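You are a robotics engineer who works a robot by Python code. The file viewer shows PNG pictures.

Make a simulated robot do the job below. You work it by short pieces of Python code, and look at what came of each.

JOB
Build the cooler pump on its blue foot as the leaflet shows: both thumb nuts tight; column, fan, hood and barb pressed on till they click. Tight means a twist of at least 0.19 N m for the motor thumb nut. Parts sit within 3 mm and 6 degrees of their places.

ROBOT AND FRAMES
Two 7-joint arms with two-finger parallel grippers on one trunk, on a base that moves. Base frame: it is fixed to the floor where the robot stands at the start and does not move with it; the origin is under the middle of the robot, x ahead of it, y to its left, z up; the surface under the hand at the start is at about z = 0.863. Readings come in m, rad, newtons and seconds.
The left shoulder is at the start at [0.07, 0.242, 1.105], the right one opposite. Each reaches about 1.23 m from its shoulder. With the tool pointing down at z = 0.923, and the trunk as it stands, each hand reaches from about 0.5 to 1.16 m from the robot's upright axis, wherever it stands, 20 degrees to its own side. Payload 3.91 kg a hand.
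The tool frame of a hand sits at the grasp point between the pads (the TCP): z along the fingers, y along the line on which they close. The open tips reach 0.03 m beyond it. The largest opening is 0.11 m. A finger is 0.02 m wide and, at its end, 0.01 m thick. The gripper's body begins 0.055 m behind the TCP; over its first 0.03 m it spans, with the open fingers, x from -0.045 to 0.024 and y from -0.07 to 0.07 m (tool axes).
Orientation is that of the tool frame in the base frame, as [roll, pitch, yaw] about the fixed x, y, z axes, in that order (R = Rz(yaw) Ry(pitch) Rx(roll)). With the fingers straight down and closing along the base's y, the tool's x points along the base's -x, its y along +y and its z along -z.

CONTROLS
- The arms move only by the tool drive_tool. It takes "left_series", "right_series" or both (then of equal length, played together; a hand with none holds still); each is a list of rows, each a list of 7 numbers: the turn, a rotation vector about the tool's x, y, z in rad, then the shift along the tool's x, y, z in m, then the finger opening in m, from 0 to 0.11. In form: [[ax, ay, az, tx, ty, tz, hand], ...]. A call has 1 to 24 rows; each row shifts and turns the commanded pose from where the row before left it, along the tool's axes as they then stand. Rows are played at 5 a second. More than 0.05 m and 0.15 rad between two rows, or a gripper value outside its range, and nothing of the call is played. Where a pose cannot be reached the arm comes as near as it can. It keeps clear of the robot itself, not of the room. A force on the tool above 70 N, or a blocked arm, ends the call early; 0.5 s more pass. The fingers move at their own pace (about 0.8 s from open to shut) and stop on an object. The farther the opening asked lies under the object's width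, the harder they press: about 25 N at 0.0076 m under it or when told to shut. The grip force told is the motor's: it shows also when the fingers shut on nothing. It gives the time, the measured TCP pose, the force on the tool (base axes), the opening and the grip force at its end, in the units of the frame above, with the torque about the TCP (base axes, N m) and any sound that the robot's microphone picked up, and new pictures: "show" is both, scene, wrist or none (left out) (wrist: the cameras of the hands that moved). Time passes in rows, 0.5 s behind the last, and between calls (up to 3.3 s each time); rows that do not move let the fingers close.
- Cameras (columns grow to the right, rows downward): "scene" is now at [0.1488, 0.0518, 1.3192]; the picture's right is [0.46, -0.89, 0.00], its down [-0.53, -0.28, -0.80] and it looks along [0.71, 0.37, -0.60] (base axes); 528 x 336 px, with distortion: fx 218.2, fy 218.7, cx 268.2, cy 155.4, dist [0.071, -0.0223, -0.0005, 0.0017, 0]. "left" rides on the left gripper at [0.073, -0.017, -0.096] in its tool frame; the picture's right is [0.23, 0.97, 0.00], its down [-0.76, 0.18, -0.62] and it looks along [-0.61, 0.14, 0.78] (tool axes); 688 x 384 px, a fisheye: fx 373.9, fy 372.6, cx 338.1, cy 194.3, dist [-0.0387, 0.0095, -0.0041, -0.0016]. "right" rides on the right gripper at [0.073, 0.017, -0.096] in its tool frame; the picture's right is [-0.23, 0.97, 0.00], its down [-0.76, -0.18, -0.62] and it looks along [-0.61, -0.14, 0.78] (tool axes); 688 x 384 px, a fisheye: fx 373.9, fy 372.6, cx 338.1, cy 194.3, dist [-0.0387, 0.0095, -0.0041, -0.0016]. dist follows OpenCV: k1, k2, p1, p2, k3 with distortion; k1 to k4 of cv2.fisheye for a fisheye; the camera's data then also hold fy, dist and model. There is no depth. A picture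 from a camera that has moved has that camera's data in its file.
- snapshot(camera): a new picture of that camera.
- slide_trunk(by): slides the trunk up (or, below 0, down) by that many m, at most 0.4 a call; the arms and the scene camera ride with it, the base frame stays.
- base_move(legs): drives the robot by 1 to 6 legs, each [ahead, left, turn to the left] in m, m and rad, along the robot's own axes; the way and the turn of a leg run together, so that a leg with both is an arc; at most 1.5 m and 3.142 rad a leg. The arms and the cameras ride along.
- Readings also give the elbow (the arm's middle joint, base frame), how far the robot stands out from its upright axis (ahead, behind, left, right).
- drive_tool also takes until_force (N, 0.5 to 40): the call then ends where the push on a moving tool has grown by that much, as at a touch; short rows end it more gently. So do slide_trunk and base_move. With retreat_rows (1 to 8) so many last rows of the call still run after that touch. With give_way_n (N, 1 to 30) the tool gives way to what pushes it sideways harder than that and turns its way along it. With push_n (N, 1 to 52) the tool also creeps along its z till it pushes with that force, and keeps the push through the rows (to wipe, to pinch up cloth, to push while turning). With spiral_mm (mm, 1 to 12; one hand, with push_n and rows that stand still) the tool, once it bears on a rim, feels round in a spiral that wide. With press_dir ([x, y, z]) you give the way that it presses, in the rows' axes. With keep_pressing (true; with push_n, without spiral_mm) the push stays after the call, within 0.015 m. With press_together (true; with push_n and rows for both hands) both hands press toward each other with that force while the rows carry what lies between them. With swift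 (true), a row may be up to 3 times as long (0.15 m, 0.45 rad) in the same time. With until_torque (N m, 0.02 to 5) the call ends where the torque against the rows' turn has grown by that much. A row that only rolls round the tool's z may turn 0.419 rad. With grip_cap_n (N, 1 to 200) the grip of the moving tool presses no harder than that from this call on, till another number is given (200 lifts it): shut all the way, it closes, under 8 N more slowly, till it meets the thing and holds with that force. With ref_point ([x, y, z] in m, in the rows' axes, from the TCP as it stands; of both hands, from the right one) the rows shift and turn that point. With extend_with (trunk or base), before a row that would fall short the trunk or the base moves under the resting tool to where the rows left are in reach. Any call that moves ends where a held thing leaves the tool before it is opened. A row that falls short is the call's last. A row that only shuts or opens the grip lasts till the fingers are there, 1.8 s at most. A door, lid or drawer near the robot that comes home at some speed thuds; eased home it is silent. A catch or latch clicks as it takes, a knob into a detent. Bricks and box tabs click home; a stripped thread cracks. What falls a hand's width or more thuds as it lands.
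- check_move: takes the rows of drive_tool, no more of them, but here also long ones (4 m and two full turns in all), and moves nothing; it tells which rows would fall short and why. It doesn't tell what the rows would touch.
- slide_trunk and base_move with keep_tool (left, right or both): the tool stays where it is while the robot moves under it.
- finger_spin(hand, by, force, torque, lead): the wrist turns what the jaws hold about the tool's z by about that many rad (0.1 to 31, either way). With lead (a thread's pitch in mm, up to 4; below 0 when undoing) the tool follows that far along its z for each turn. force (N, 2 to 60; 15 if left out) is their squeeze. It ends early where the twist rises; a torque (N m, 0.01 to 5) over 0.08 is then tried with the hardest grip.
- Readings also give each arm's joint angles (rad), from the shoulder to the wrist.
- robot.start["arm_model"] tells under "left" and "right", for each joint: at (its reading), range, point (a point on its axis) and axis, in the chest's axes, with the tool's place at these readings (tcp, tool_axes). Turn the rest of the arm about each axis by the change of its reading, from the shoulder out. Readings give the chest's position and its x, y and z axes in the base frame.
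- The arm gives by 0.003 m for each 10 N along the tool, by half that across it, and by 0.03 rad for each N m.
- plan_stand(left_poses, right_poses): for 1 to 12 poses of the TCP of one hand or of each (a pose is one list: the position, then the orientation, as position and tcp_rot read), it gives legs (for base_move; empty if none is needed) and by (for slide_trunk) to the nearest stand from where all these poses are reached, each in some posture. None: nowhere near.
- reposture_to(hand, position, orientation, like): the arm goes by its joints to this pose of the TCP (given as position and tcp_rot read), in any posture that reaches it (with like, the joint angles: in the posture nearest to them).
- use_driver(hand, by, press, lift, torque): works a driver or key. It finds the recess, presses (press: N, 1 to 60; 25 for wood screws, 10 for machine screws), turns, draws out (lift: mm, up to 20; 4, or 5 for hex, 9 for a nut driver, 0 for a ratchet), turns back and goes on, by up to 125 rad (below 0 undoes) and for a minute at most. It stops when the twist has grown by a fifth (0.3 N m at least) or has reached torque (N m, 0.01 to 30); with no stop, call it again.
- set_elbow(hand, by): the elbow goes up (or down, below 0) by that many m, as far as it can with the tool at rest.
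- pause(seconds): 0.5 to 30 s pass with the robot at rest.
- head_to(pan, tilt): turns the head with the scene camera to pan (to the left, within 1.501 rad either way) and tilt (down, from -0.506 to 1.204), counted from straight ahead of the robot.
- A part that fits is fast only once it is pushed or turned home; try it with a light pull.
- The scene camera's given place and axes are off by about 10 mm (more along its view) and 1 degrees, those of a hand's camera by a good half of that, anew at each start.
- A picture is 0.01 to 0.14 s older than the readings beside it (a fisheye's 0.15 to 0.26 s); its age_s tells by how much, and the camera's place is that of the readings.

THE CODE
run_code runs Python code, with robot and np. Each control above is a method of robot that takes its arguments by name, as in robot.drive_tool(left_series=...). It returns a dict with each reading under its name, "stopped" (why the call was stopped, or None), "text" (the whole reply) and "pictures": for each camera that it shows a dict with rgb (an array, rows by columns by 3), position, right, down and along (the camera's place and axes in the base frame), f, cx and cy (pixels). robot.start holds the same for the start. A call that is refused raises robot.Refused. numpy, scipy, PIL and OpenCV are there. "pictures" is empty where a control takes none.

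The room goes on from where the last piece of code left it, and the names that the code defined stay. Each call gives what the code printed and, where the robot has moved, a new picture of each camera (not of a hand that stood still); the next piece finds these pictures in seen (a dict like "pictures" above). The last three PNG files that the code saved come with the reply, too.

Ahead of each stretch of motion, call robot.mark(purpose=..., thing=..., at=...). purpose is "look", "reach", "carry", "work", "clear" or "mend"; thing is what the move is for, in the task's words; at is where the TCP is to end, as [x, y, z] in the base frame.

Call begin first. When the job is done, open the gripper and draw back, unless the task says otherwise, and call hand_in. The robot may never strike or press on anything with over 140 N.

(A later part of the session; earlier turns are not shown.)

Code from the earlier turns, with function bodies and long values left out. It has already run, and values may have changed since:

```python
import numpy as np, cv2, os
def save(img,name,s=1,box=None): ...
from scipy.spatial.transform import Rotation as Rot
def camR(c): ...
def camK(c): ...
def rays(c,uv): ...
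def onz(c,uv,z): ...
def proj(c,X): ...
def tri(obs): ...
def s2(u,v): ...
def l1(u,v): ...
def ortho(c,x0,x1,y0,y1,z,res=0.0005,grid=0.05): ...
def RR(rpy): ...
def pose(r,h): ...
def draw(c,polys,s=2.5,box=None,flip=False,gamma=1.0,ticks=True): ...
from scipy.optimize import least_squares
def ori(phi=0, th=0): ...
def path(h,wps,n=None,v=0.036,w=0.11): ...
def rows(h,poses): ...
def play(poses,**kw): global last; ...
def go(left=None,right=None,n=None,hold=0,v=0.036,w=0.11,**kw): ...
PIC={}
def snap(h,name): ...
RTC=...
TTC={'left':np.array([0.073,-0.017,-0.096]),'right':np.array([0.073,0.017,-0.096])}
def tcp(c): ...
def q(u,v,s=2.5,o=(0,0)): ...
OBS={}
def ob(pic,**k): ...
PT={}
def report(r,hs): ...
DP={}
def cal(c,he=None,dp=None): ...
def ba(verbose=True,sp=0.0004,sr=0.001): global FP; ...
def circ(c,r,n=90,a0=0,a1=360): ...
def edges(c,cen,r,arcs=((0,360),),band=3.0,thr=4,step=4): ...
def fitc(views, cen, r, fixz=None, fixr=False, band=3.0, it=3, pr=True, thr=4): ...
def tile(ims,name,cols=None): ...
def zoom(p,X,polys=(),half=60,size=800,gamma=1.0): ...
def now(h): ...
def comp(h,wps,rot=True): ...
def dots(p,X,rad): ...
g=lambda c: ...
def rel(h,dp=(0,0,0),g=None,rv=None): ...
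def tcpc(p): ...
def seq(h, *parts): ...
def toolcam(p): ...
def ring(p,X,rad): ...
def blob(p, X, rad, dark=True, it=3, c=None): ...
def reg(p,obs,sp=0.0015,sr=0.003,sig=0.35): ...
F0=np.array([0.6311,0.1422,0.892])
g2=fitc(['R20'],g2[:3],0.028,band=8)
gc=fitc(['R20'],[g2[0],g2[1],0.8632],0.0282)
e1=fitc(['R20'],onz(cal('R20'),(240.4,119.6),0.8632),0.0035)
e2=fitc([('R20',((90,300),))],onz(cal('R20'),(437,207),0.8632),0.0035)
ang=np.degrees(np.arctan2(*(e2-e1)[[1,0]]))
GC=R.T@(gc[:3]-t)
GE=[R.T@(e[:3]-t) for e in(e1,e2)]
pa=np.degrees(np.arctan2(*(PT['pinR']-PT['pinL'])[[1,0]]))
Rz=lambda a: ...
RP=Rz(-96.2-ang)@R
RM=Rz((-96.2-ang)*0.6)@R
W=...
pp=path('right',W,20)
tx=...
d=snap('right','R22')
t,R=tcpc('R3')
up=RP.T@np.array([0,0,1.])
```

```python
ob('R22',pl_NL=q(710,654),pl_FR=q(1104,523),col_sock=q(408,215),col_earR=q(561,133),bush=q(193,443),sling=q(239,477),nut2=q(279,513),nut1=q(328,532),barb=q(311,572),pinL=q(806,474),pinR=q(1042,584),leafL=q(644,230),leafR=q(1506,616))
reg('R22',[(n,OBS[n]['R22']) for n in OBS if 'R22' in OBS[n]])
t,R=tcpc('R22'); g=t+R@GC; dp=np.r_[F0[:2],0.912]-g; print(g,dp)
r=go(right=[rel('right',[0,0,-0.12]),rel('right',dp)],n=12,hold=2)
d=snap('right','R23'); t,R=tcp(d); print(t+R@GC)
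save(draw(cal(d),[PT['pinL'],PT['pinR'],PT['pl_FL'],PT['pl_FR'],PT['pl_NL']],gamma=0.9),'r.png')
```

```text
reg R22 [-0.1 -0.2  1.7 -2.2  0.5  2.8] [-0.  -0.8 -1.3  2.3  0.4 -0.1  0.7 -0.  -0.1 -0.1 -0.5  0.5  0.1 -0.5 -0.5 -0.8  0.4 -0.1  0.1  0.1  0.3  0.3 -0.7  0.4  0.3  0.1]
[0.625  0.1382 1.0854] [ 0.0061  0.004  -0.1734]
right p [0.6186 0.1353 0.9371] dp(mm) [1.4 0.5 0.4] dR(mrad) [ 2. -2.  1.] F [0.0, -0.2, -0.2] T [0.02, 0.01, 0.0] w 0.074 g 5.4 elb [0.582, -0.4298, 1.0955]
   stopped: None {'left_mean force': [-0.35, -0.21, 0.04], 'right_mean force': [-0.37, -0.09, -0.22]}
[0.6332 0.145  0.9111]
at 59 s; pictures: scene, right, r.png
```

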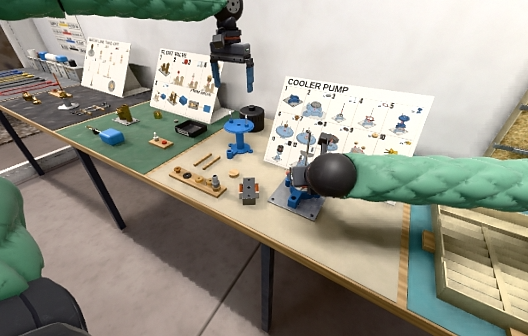

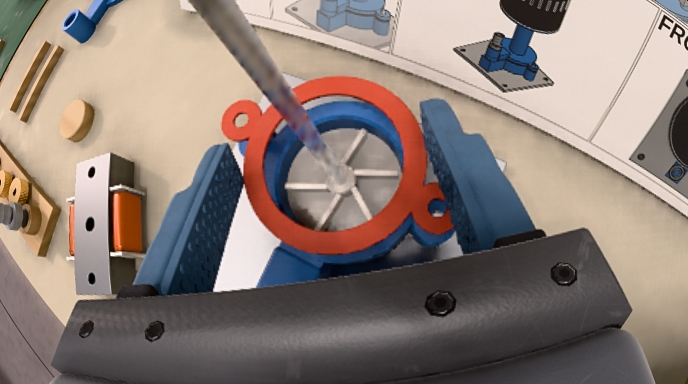

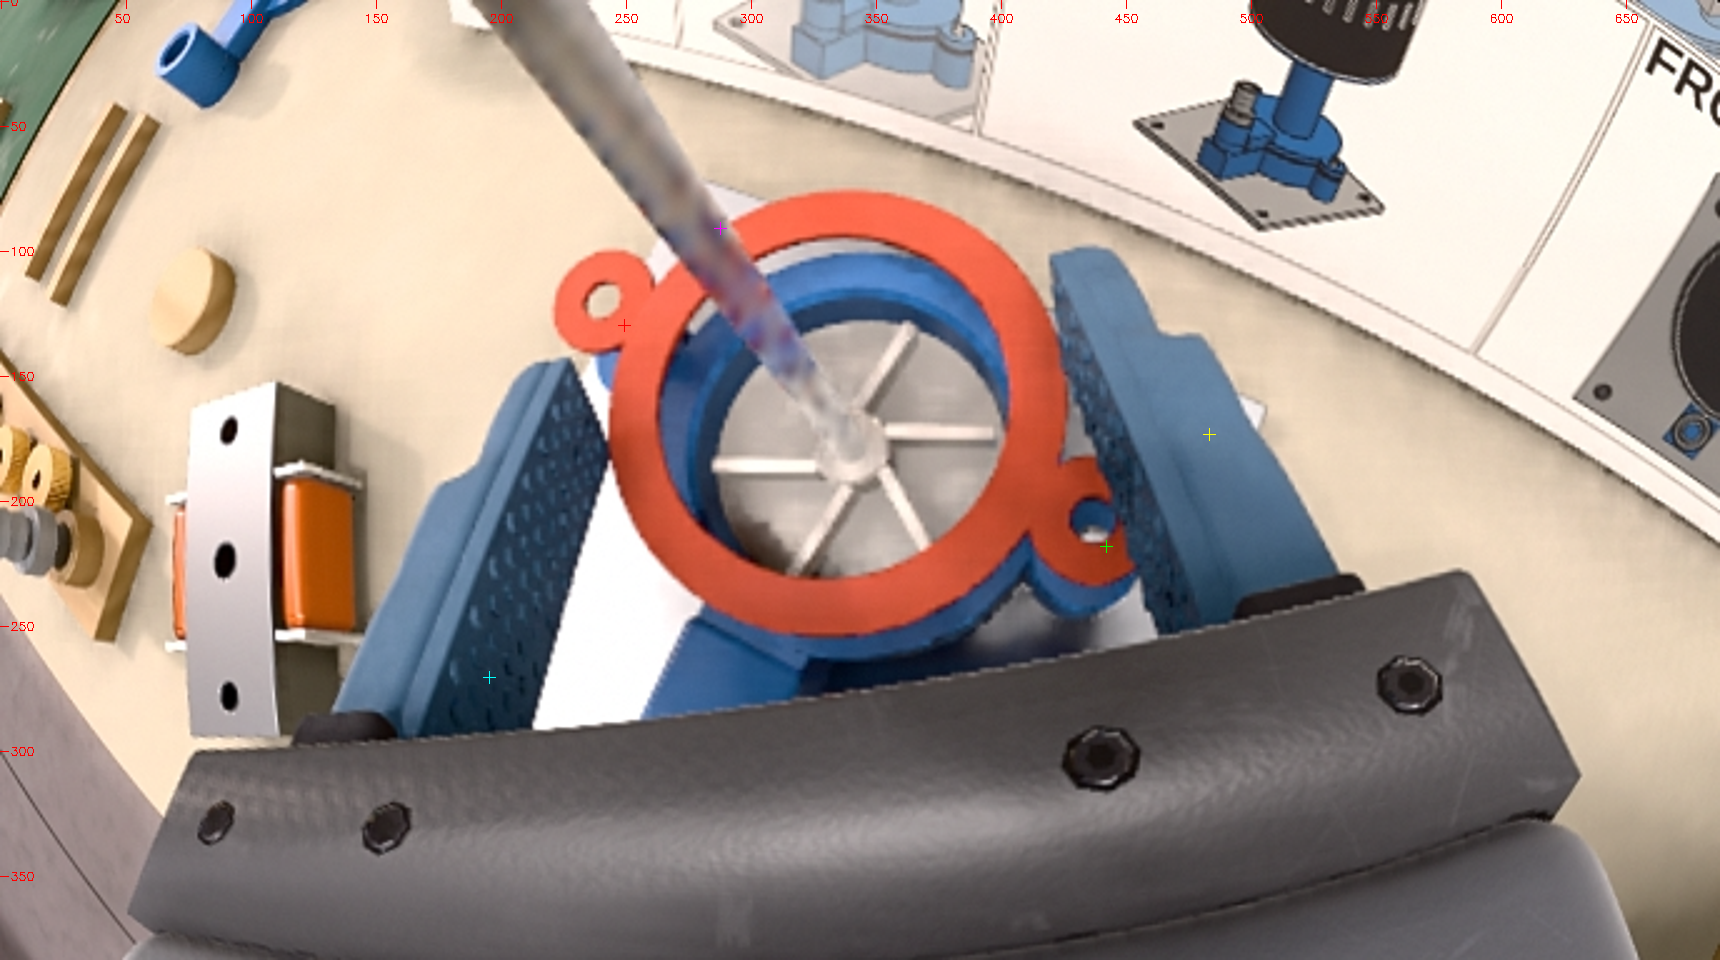

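```python
def reg(p,obs,circs=(),sp=0.0015,sr=0.003,sig=0.35,band=3,pr=True):
    X=np.array([PT[n] if isinstance(n,str) else n for n,_ in obs]).reshape(-1,3); U=np.array([u for _,u in obs]).reshape(-1,2)
    E=[]
    def f(e):
        c=cal(p,None,{p:e}); o=[(proj(c,X)-U).ravel()/sig,e[:3]/sp,e[3:]/sr]
        for (cen,rad,arcs),ed in zip(circs,E):
            if len(ed): o.append((np.linalg.norm(onz(c,ed,cen[2]).reshape(-1,3)[:,:2]-cen[:2],axis=1)-rad)/0.0003)
        return np.concatenate(o)
    for k in range(4 if len(circs) else 1):
        if k==0 and not len(X): continue
        if k: E=[edges(cal(p),cen,rad,arcs,band if k==1 else 1.5) for cen,rad,arcs in circs]
        s=least_squares(f,np.zeros(6),x_scale=1e-3,loss='soft_l1',f_scale=1.5); DP[p]=s.x
    if pr: print('reg',p,np.round(s.x*1e3,1),np.round(s.fun[:2*len(X)]*sig,1),[len(e) for e in E],np.round(np.median(np.abs(s.fun[2*len(X)+6:]))*0.3,2) if E else '')
bR=fitc([('L9',((-130,40),)),('L7',((-130,40),)),('L6',((-130,40),))],np.r_[PT['pinR'][:2],0.892],0.0095,fixz=True)
bL=fitc([('L14',((-30,110),)),('L13',((-30,110),)),('L12',((-30,110),))],np.r_[PT['pinL'][:2],0.892],0.0095,fixz=True)
bR2=fitc([('L14',((-130,30),)),('L13',((-130,30),)),('L12',((-130,30),))],np.r_[PT['pinR'][:2],0.892],0.0095,fixz=True)
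print(np.linalg.norm((bL-bR2)[:2]),np.degrees(np.arctan2(*(bL-bR2)[[1,0]])),(bL+bR2)/2,np.linalg.norm(bR[:2]-[.63126,.14231]),np.degrees(np.arctan2(*([.63126,.14231]-bR[:2])[[1,0]])))
ob('R23',mot_far=q(229,430),mot_c=q(225,560),mot_near=q(229,696),col_sock=q(180,44),pl_cFR=q(1267,409),mot_c1=q(277,382))
reg('R23',[(n,OBS[n]['R23']) for n in('mot_far','mot_c','col_sock')],[(F0,0.0377,((-10,45),(-150,-115)))])
t,R=tcpc('R23'); print(t+R@GC,[t+R@e for e in GE])
fitc([('R23',((-175,-85),))],bR[:3],bR[3],fixr=True)
fitc(['R23'],t+R@GC,0.0282)
save(draw(cal(d),[PT['pinL'],PT['pinR'],circ(F0,0.0377),circ(bR[:3],bR[3]),circ(bL[:3],bL[3]),t+R@GE[0],t+R@GE[1]],s=6,box=(210,65,480,280),gamma=0.9),'r.png')
```

```text
['L9', 'L7', 'L6'] [625.86  97.07 892.     9.99] n [43, 43, 42] med 0.09
['L14', 'L13', 'L12'] [635.57 187.89 892.     9.65] n [35, 35, 35] med 0.07
['L14', 'L13', 'L12'] [625.77  97.14 892.     9.9 ] n [40, 40, 40] med 0.08
0.09128242974127666 83.84018711429215 [0.6307 0.1425 0.892  0.0098] 0.04556001690137378 83.19564824981907
reg R23 [ 0.7 -1.  -0.9  2.7  0.1  3.9] [ 0.1 -0.4 -0.  -0.3 -1.3  0.6] [19] 0.23
[0.6337 0.1444 0.9103] [array([0.6384, 0.1895, 0.9105]), array([0.6291, 0.0995, 0.91  ])]
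['R23'] [626.82  97.66 892.     9.99] n [11] med 0.15
['R23'] [633.57 144.6  910.28  28.41] n [76] med 0.15
at 59 s; pictures: r.png
```

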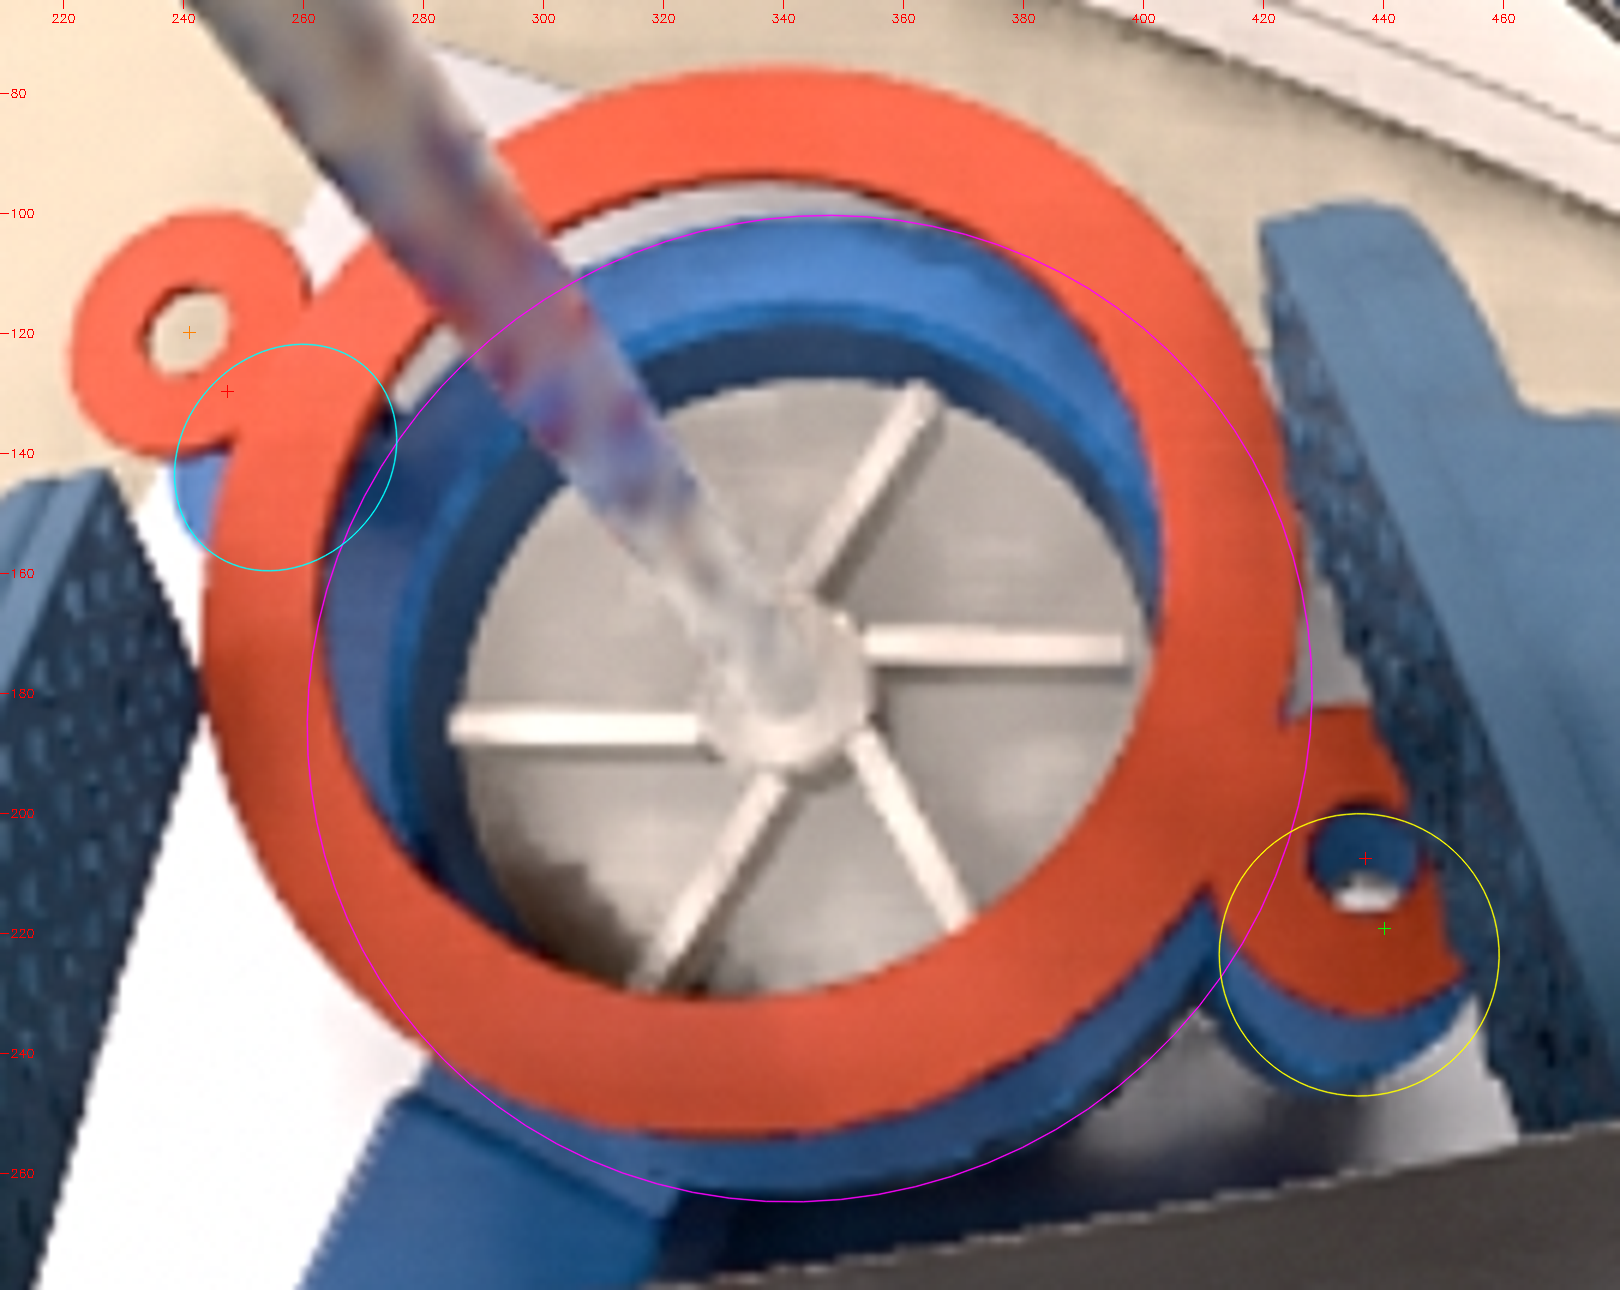

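```python
u_=np.array([np.cos(np.radians(83.8)),np.sin(np.radians(83.8)),0]); F0=np.array([0.6309,0.1423,0.892])
BL=F0+0.0456*u_; BR=F0-0.0456*u_
FC=[(F0,0.0377,((0,45),(-148,-113))),(BR,0.0099,((-185,-105),)),(BL,0.0099,((125,165),))]
def regfoot(p):
    reg(p,[],FC,sp=0.004,sr=0.002,band=3.5); reg(p,[],FC,sp=0.004,sr=0.002,band=2)
    c=cal(p); t,R=tcpc(p); o=c['position']; k=0.0912/0.09046
    E=[o+(t+R@e-o)*k for e in GE]; print('ears-pins',(E[0]-BL)*1e3,(E[1]-BR)*1e3); return E
E=regfoot('R23')
save(draw(cal(d),[BL+[0,0,.0115],BR+[0,0,.0115],circ(F0,0.0377),circ(BR,.0099),circ(BL,.0099),E[0],E[1]],s=6,box=(210,65,480,280),gamma=0.9),'r.png')
```

```text
reg R23 [ 0.2 -0.4 -1.3 -0.1 -0.  -4.6] [] [15, 12, 10] 0.18
reg R23 [ 0.2 -0.2 -1.5 -0.1 -0.1 -5. ] [] [15, 9, 10] 0.13
ears-pins [ 3.1526  2.6062 16.5741] [ 2.7607  2.6513 16.3546]
at 59 s; pictures: r.png
```

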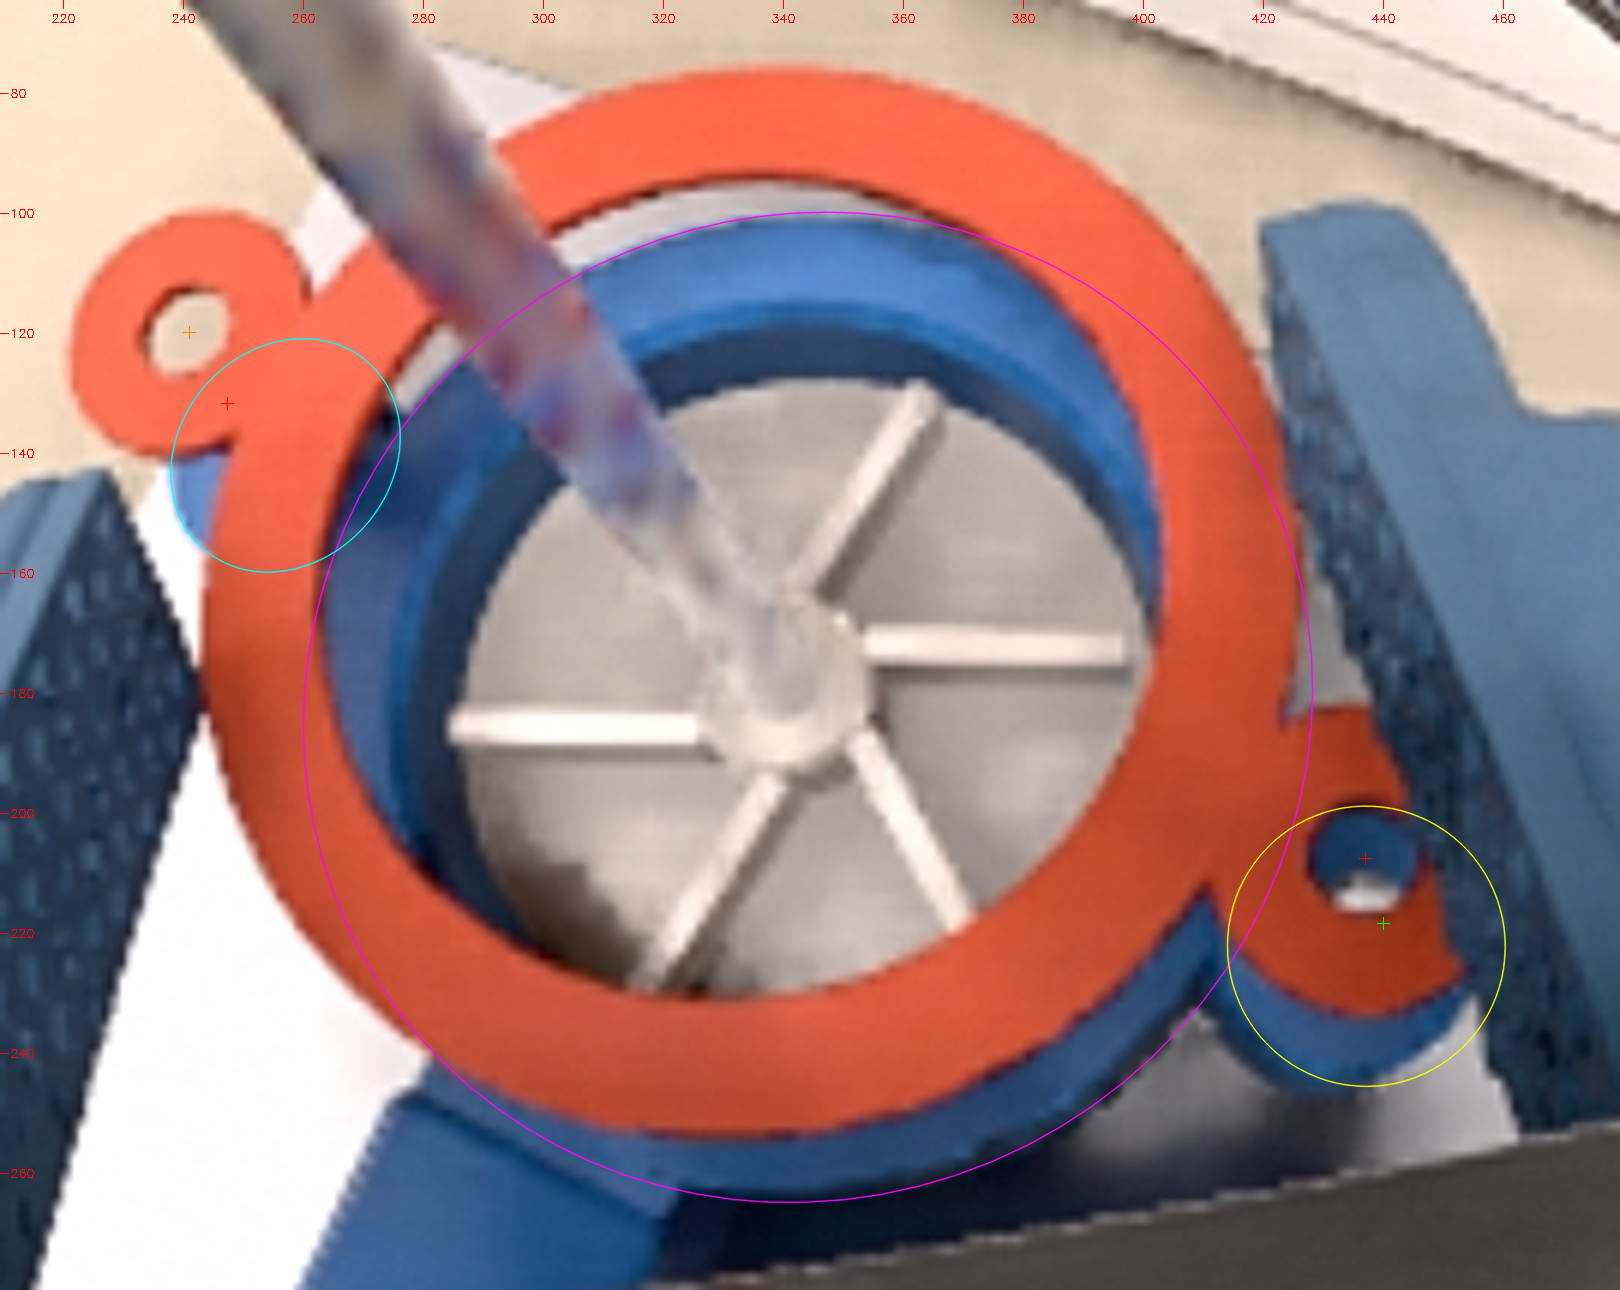

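```python
r=go(right=[rel('right',[-0.0022,-0.0015,-0.003])],n=2,hold=2)
d=snap('right','R24'); t,R=tcp(d); print(t+R@GC)
def earview(p):
    c=cal(p); t,R=tcpc(p); ims=[]
    for e in GE:
        X=t+R@e; ims.append(zoom(p,X,[[X,X-[0,0,0.005]],circ(X-[0,0,0.0165],0.0099)],32,800,0.8))
    tile(ims,'a.png')
earview('R24')
```

```text
right p [0.616  0.1331 0.9326] dp(mm) [ 1.  -0.2 -1.1] dR(mrad) [ 2. -2.  1.] F [0.0, 0.2, 1.2] T [-0.02, 0.02, -0.01] w 0.074 g 4.9 elb [0.5777, -0.4331, 1.0939]
   stopped: None {'left_mean force': [-0.15, 0.07, -0.27], 'right_mean force': [-0.12, -0.14, -0.11]}
[0.6304 0.1405 0.9072]
at 60 s; pictures: scene, a.png
```

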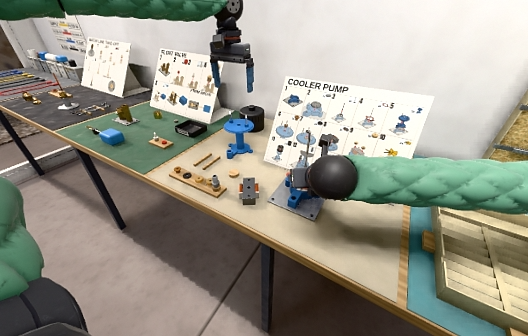

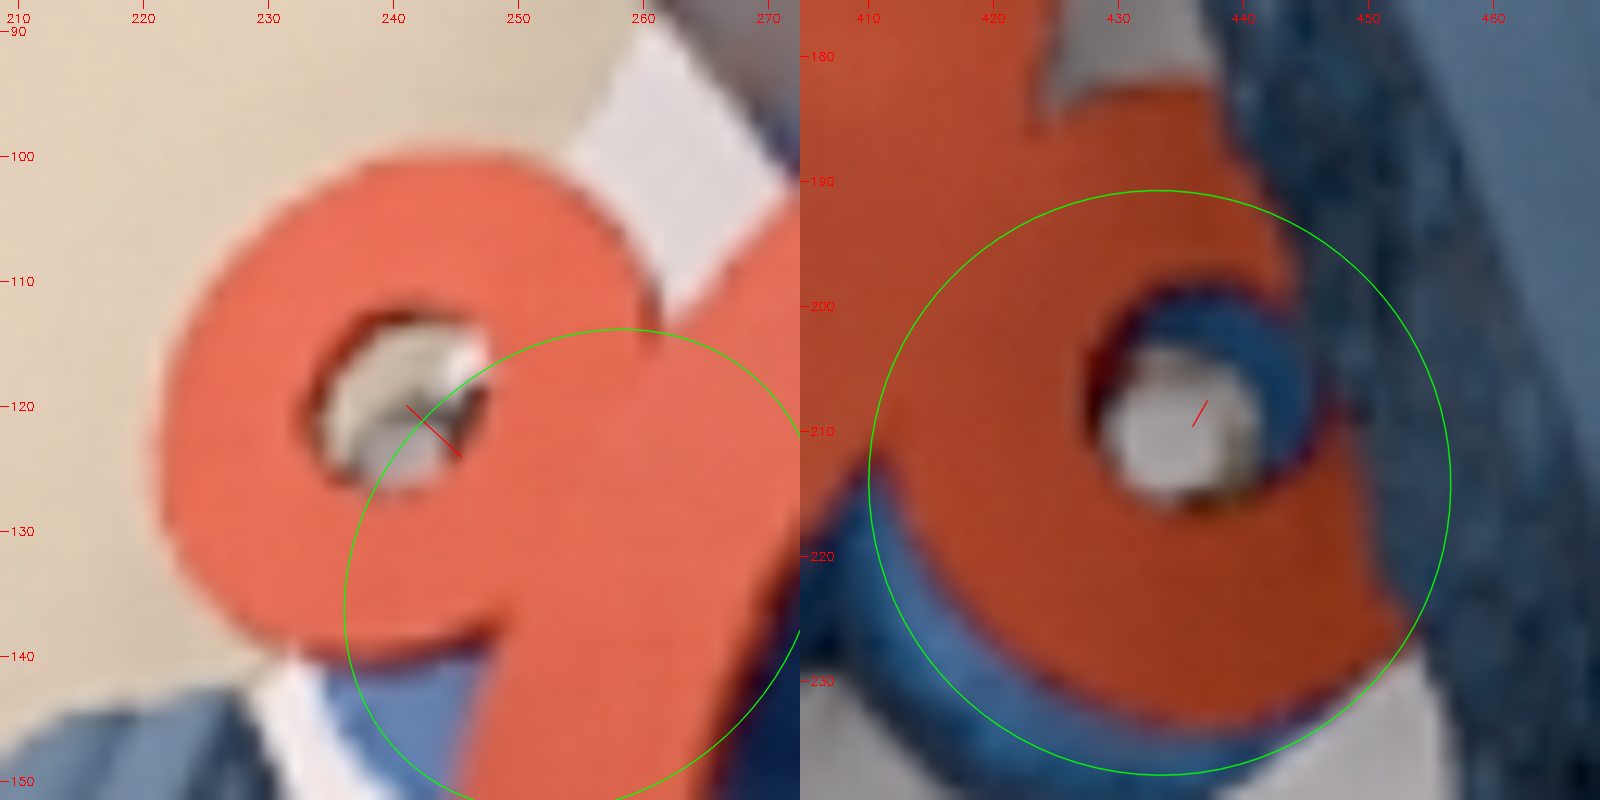

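```python
def pair(c,a,b,L):
    o=c['position']; A=onz(c,a,o[2]-0.1); B=onz(c,b,o[2]-0.1); k=L/np.linalg.norm(A-B); return o+(A-o)*k,o+(B-o)*k
c=cal('R24'); P1,P2=pair(c,(240.6,124.3),(434,211),0.0912); t,R=tcpc('R24'); o=c['position']; E=[o+(t+R@e-o)*0.0912/0.09046 for e in GE]
print((P1-E[0])*1e3,(P2-E[1])*1e3)
dp=(P1+P2-E[0]-E[1])/2
r=go(right=[rel('right',[dp[0],dp[1],-0.001])],n=1,hold=2)
d=snap('right','R25'); t,R=tcp(d); print(t+R@GC)
earview('R25')
```

```text
[-1.4094  0.6561 -2.2944] [-1.2587  0.6387 -2.1806]
right p [0.6137 0.1338 0.9329] dp(mm) [ 0.1 -0.1  0.2] dR(mrad) [ 2. -2.  1.] F [0.8, -0.2, -0.6] T [0.02, 0.0, 0.0] w 0.074 g 5.2 elb [0.5781, -0.4289, 1.0916]
   stopped: None {'left_mean force': [0.15, -0.15, -0.35], 'right_mean force': [-0.07, 0.43, -0.17]}
[0.6298 0.1434 0.9063]
at 61 s; pictures: scene, a.png
```

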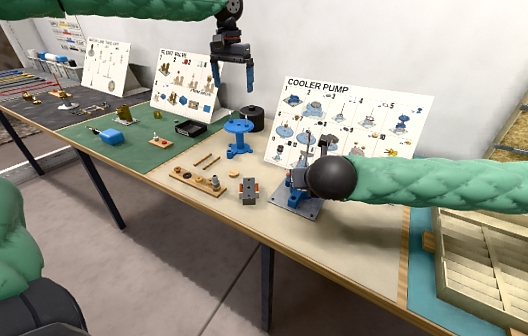

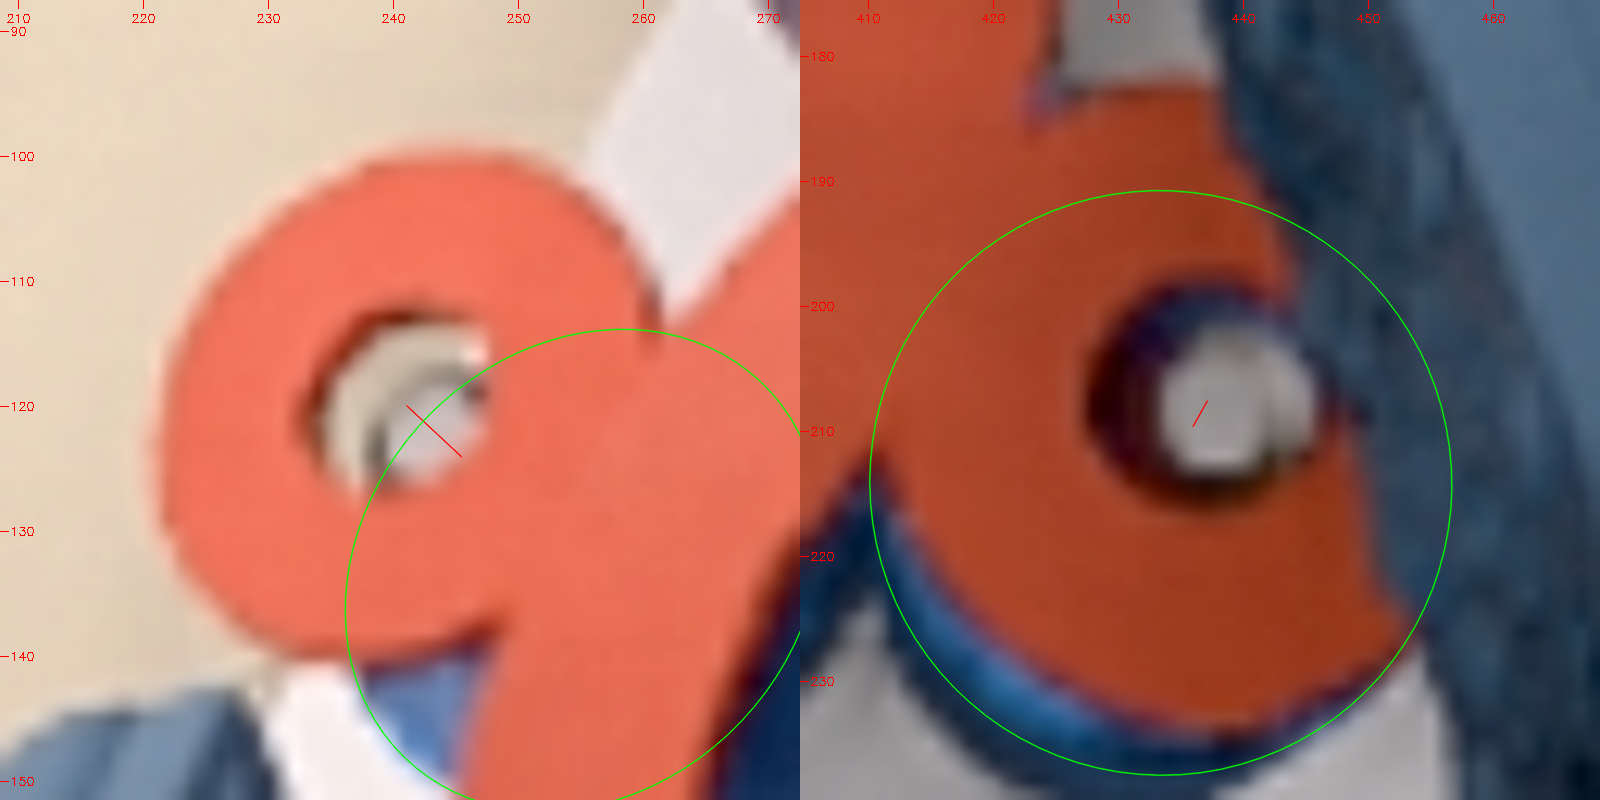

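```python
c=cal('R25'); P1,P2=pair(c,(244,122.6),(438.2,209),0.0912); t,R=tcpc('R25'); o=c['position']; E=[o+(t+R@e-o)*0.0912/0.09046 for e in GE]
dp=(P1+P2-E[0]-E[1])/2; print(dp*1e3)
r=go(right=[rel('right',[dp[0]*.7,dp[1]*.7,-0.001]),rel('right',[dp[0]*.7,dp[1]*.7,-0.0125])],n=8,until_force=3.5)
d=snap('right','R26'); t,R=tcp(d); print(t+R@GC)
save(draw(cal(d),[],s=6,box=(210,65,480,280),gamma=0.9),'r.png')
```

```text
[-0.1239 -0.6424 -2.1392]
right p [0.6145 0.1341 0.9303] dp(mm) [ 1.   0.6 10.1] dR(mrad) [ 2. -2.  1.] F [-0.5, 0.2, 0.5] T [0.03, 0.03, 0.03] w 0.0741 g 5.2 elb [0.577, -0.4317, 1.0888]
   stopped: stopped in row 4 (right hand): the force on the tool changed by as much as was asked; the commanded pose now lies on the row's line, as far along as the tool got {'stopped in row 4 (right hand)': "the force on the tool changed by as much as was asked; the commanded pose now lies on the row's line, as far along as the tool got"}
[0.6279 0.1425 0.9061]
at 62 s; pictures: scene, r.png
```

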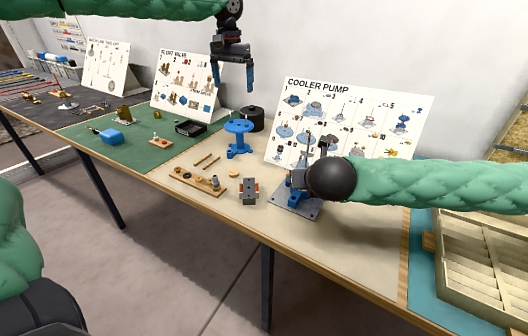

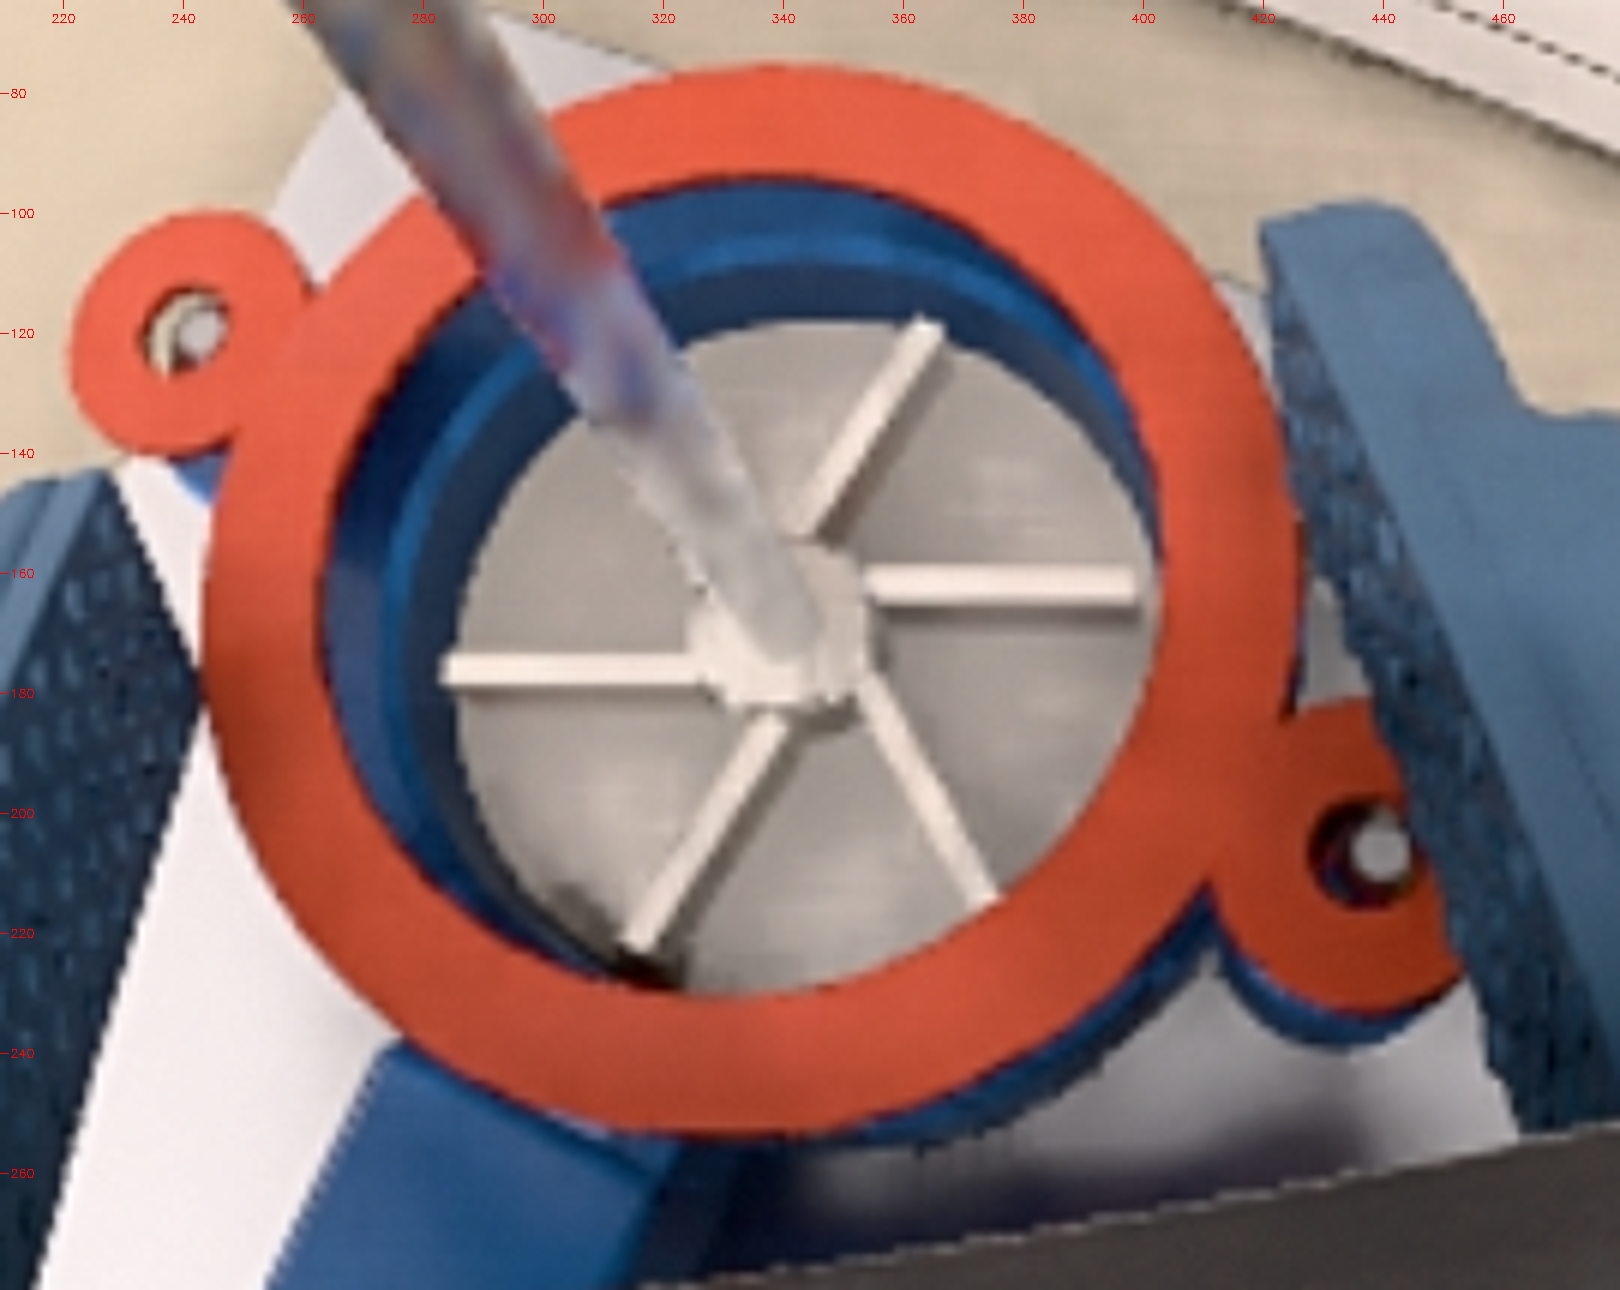

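```python
c=cal('R26'); P1,P2=pair(c,(243,120),(439.6,206.3),0.0912); t,R=tcpc('R26'); o=c['position']; E=[o+(t+R@e-o)*0.0912/0.09046 for e in GE]
dp=(P1+P2-E[0]-E[1])/2; print(dp*1e3)
r=play(seq('right',('m',[rel('right',[dp[0],dp[1],0])],1),('h',1),('m',[rel('right',[dp[0],dp[1],-0.0105])],6)),until_force=3.5)
d=snap('right','R27'); t,R=tcp(d); print(t+R@GC)
save(draw(cal(d),[],s=6,box=(210,65,480,280),gamma=0.9),'r.png')
```

```text
[ 0.5734 -0.7472 -0.3413]
right p [0.614  0.1329 0.9247] dp(mm) [-1.1 -0.5  4.9] dR(mrad) [0. 0. 0.] F [0.2, -1.2, 0.2] T [-0.01, -0.01, 0.0] w 0.0741 g 5.9 elb [0.5803, -0.4312, 1.0848]
   stopped: stopped in row 7 (right hand): the force on the tool changed by as much as was asked; the commanded pose now lies on the row's line, as far along as the tool got {'stopped in row 7 (right hand)': "the force on the tool changed by as much as was asked; the commanded pose now lies on the row's line, as far along as the tool got"}
[0.6291 0.1419 0.8988]
at 64 s; pictures: scene, right, r.png
```

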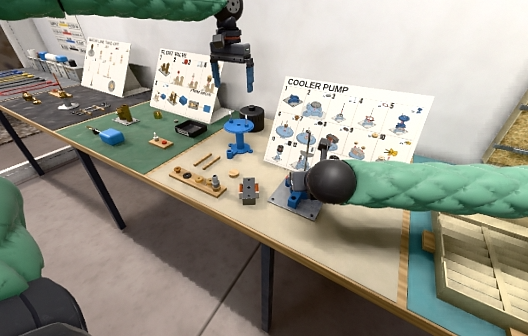

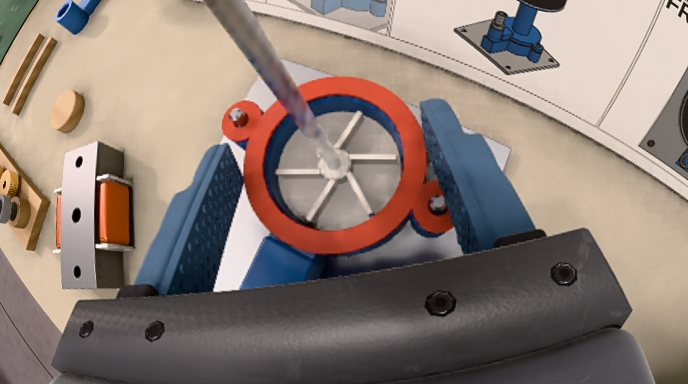

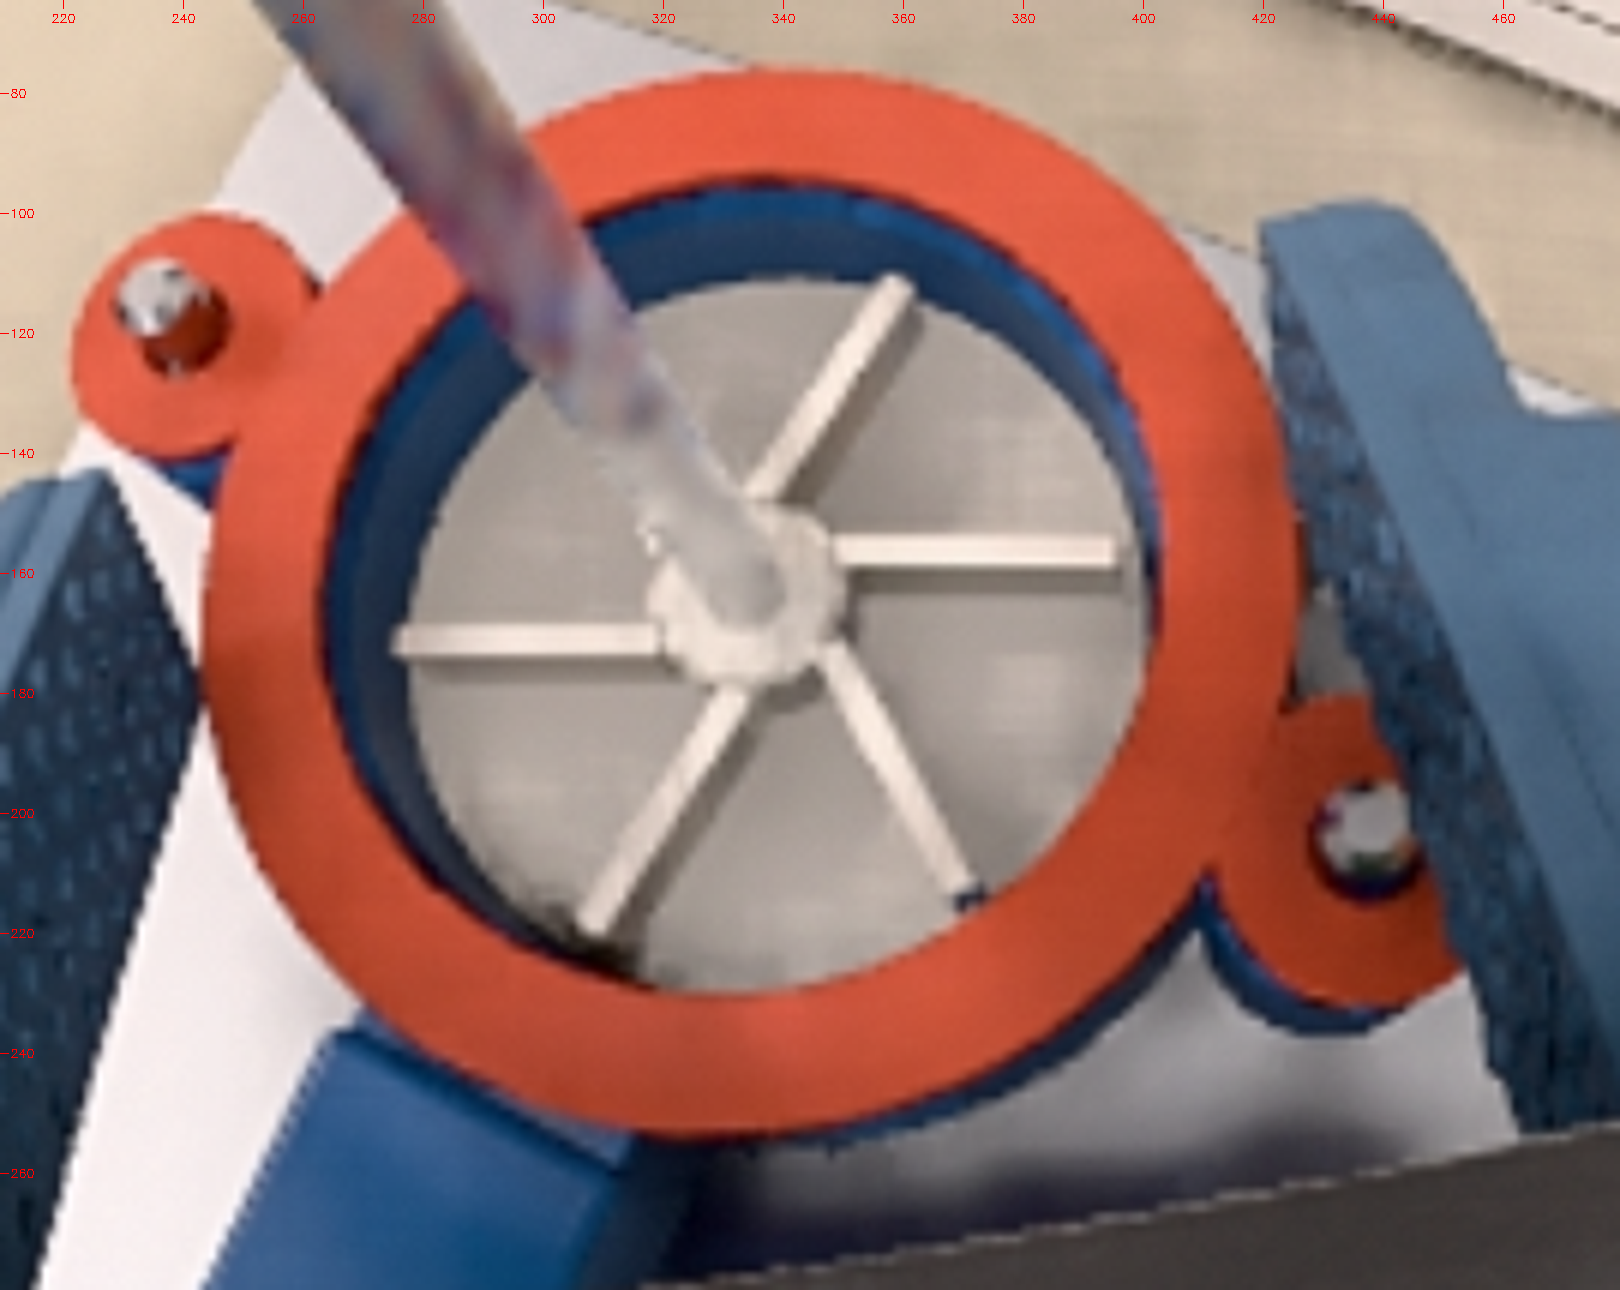

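```python
robot.mark(purpose='clear',thing='gasket',at=[0.548,0.0,1.09])
r=play(seq('right',('g',0.09)),grip_cap_n=200)
RO=ori(-120,90); PO=np.r_[F0[:2]+0.165*np.array([np.cos(np.radians(-120)),np.sin(np.radians(-120))]),1.09]
t,R=now('right')
WR=comp('right',[(t+[-0.05,-0.03,0.05],R,0.09),(PO,RO,0.1)])
C0=np.array([0.7645,0.431,0.9657]); RC=ori(-4.5,0)
WL=comp('left',[(C0+[0,0,0.06],RC,0.096)])
tx=robot.check_move(right_series=rows('right',path('right',WR)))['text']; print(tx); assert 'every row' in tx
robot.mark(purpose='reach',thing='column',at=[0.7645,0.431,0.999])
r=go(left=WL,right=WR,hold=2)
c=snap('left','L28'); d=snap('right','R28'); print(tcp(c)[0],tcp(d)[0])
save(draw(cal(c),[C0,PT['red']]),'l.png'); save(draw(cal(d),[circ(F0+[0,0,.0015],0.0375),F0+[0,0,.1715]]),'r.png')
```

```text
right p [0.6122 0.1321 0.9255] dp(mm) [-1.8 -0.8  0.8] dR(mrad) [-2.  1. -1.] F [-0.3, 0.0, 1.2] T [0.0, 0.02, 0.0] w 0.0904 g 0.0 elb [0.5774, -0.4315, 1.0855]
   stopped: None {'left_mean force': [0.06, 0.08, 0.38], 'right_mean force': [-0.19, -0.15, -0.2]}
right hand would fall short: row 7, 8, 9, 11 (row 7: joint 4 at its end (1 is at the shoulder); short by 0.017 m and 0.087 rad; the last pose is in reach with the trunk moved by -0.05 m; with extend_with the robot looks for a place from which the rows are in reach)
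Traceback (most recent call last):
  File "code48", line 9, in <module>
    tx=robot.check_move(right_series=rows('right',path('right',WR)))['text']; print(tx); assert 'every row' in tx
                                                                                                ^^^^^^^^^^^^^^^^^
AssertionError
at 65 s; pictures: scene, right
```

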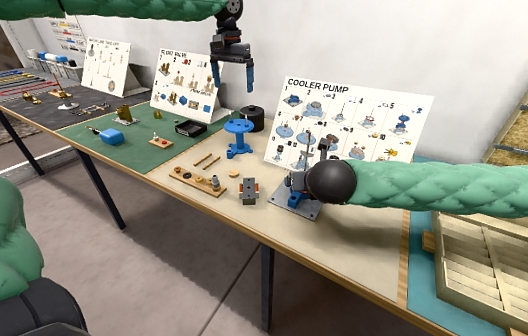

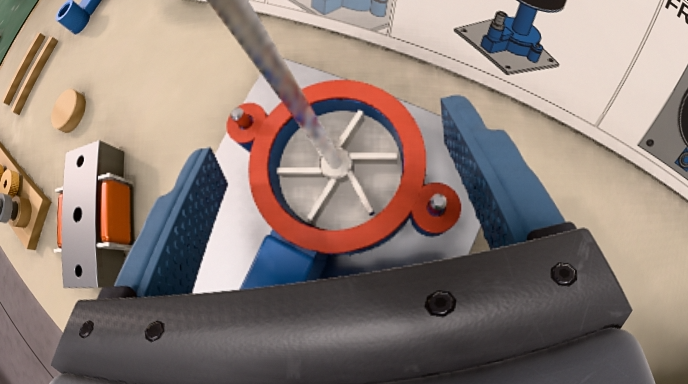

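```python
def vcam(h,t,R):
    c=dict(PIC['L1' if h=='left' else 'R1']); c['name']=None; c['position']=np.array(t)+R@TTC[h]; c['right'],c['down'],c['along']=(R@RTC[h]).T; return cal(c)
t,R=now('right')
for phi,PO in((-95,[0.51,0.0,1.09]),(-90,[0.51,0.0,1.09]),(-100,[0.53,0.0,1.09])):
    RO=ori(phi,90); WR=comp('right',[(t+[-0.04,-0.035,0.05],Rz(8)@R,0.09),(PO,RO,0.03)])
    print(phi,robot.check_move(right_series=rows('right',path('right',WR)))['text'])
    c=vcam('right',PO,RO); print(c['position'],proj(c,[F0,F0+[0,0,.1],F0+[0,0,.1715],F0+[0,0,.22]]).round().tolist())
```

```text
-95 every row is in reach
[ 0.5214 -0.0943  1.1591] [[485.0, 230.0], [488.0, 143.0], [485.0, 61.0], [479.0, -4.0]]
-90 every row is in reach
[ 0.5295 -0.093   1.1591] [[500.0, 234.0], [507.0, 147.0], [506.0, 63.0], [502.0, -2.0]]
-100 every row is in reach
[ 0.5331 -0.0949  1.1591] [[452.0, 233.0], [448.0, 147.0], [440.0, 64.0], [431.0, 0.0]]
at 65 s; pictures: scene
```

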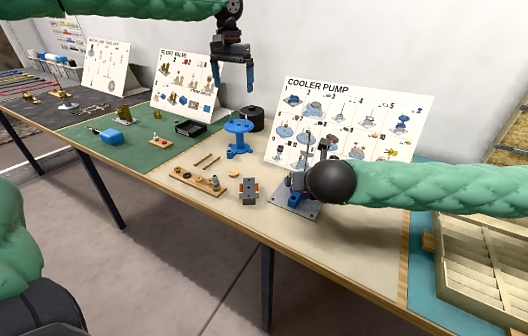

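```python
RO=ori(-95,90); PO=np.array([0.515,-0.003,1.078])
WR=comp('right',[(t+[-0.04,-0.035,0.05],Rz(8)@R,0.09),(PO,RO,0.025)])
assert 'every row' in robot.check_move(right_series=rows('right',path('right',WR)))['text']
robot.mark(purpose='reach',thing='column',at=[0.7645,0.431,0.999])
r=go(left=WL,right=WR,hold=2)
c=snap('left','L28'); d=snap('right','R28'); print(tcp(c)[0],tcp(d)[0])
save(draw(cal(c),[C0,PT['red']]),'l.png'); save(draw(cal(d),[circ(F0+[0,0,.0015],0.0375),F0+[0,0,.1715]]),'r.png')
```

```text
left p [0.7651 0.4312 1.0251] dp(mm) [ 0.6  0.  -0.9] dR(mrad) [-7.  0. -4.] F [-0.6, 0.2, -0.4] T [-0.02, 0.02, -0.01] w 0.0969 g 0.1 elb [0.3263, 0.6785, 1.3047]
right p [ 0.5185 -0.0035  1.078 ] dp(mm) [ 0.8 -0.6 -0.1] dR(mrad) [-1.  2.  0.] F [-0.7, -0.4, -0.4] T [0.01, -0.02, 0.02] w 0.0262 g 0.1 elb [0.3865, -0.6804, 1.1035]
   stopped: None {'left_mean force': [-0.28, -0.21, 0.19], 'right_mean force': [-0.07, -0.23, 0.15]}
[0.7642 0.4303 1.0258] [ 0.5172 -0.0023  1.0788]
at 68 s; pictures: scene, right, left, l.png, r.png
```

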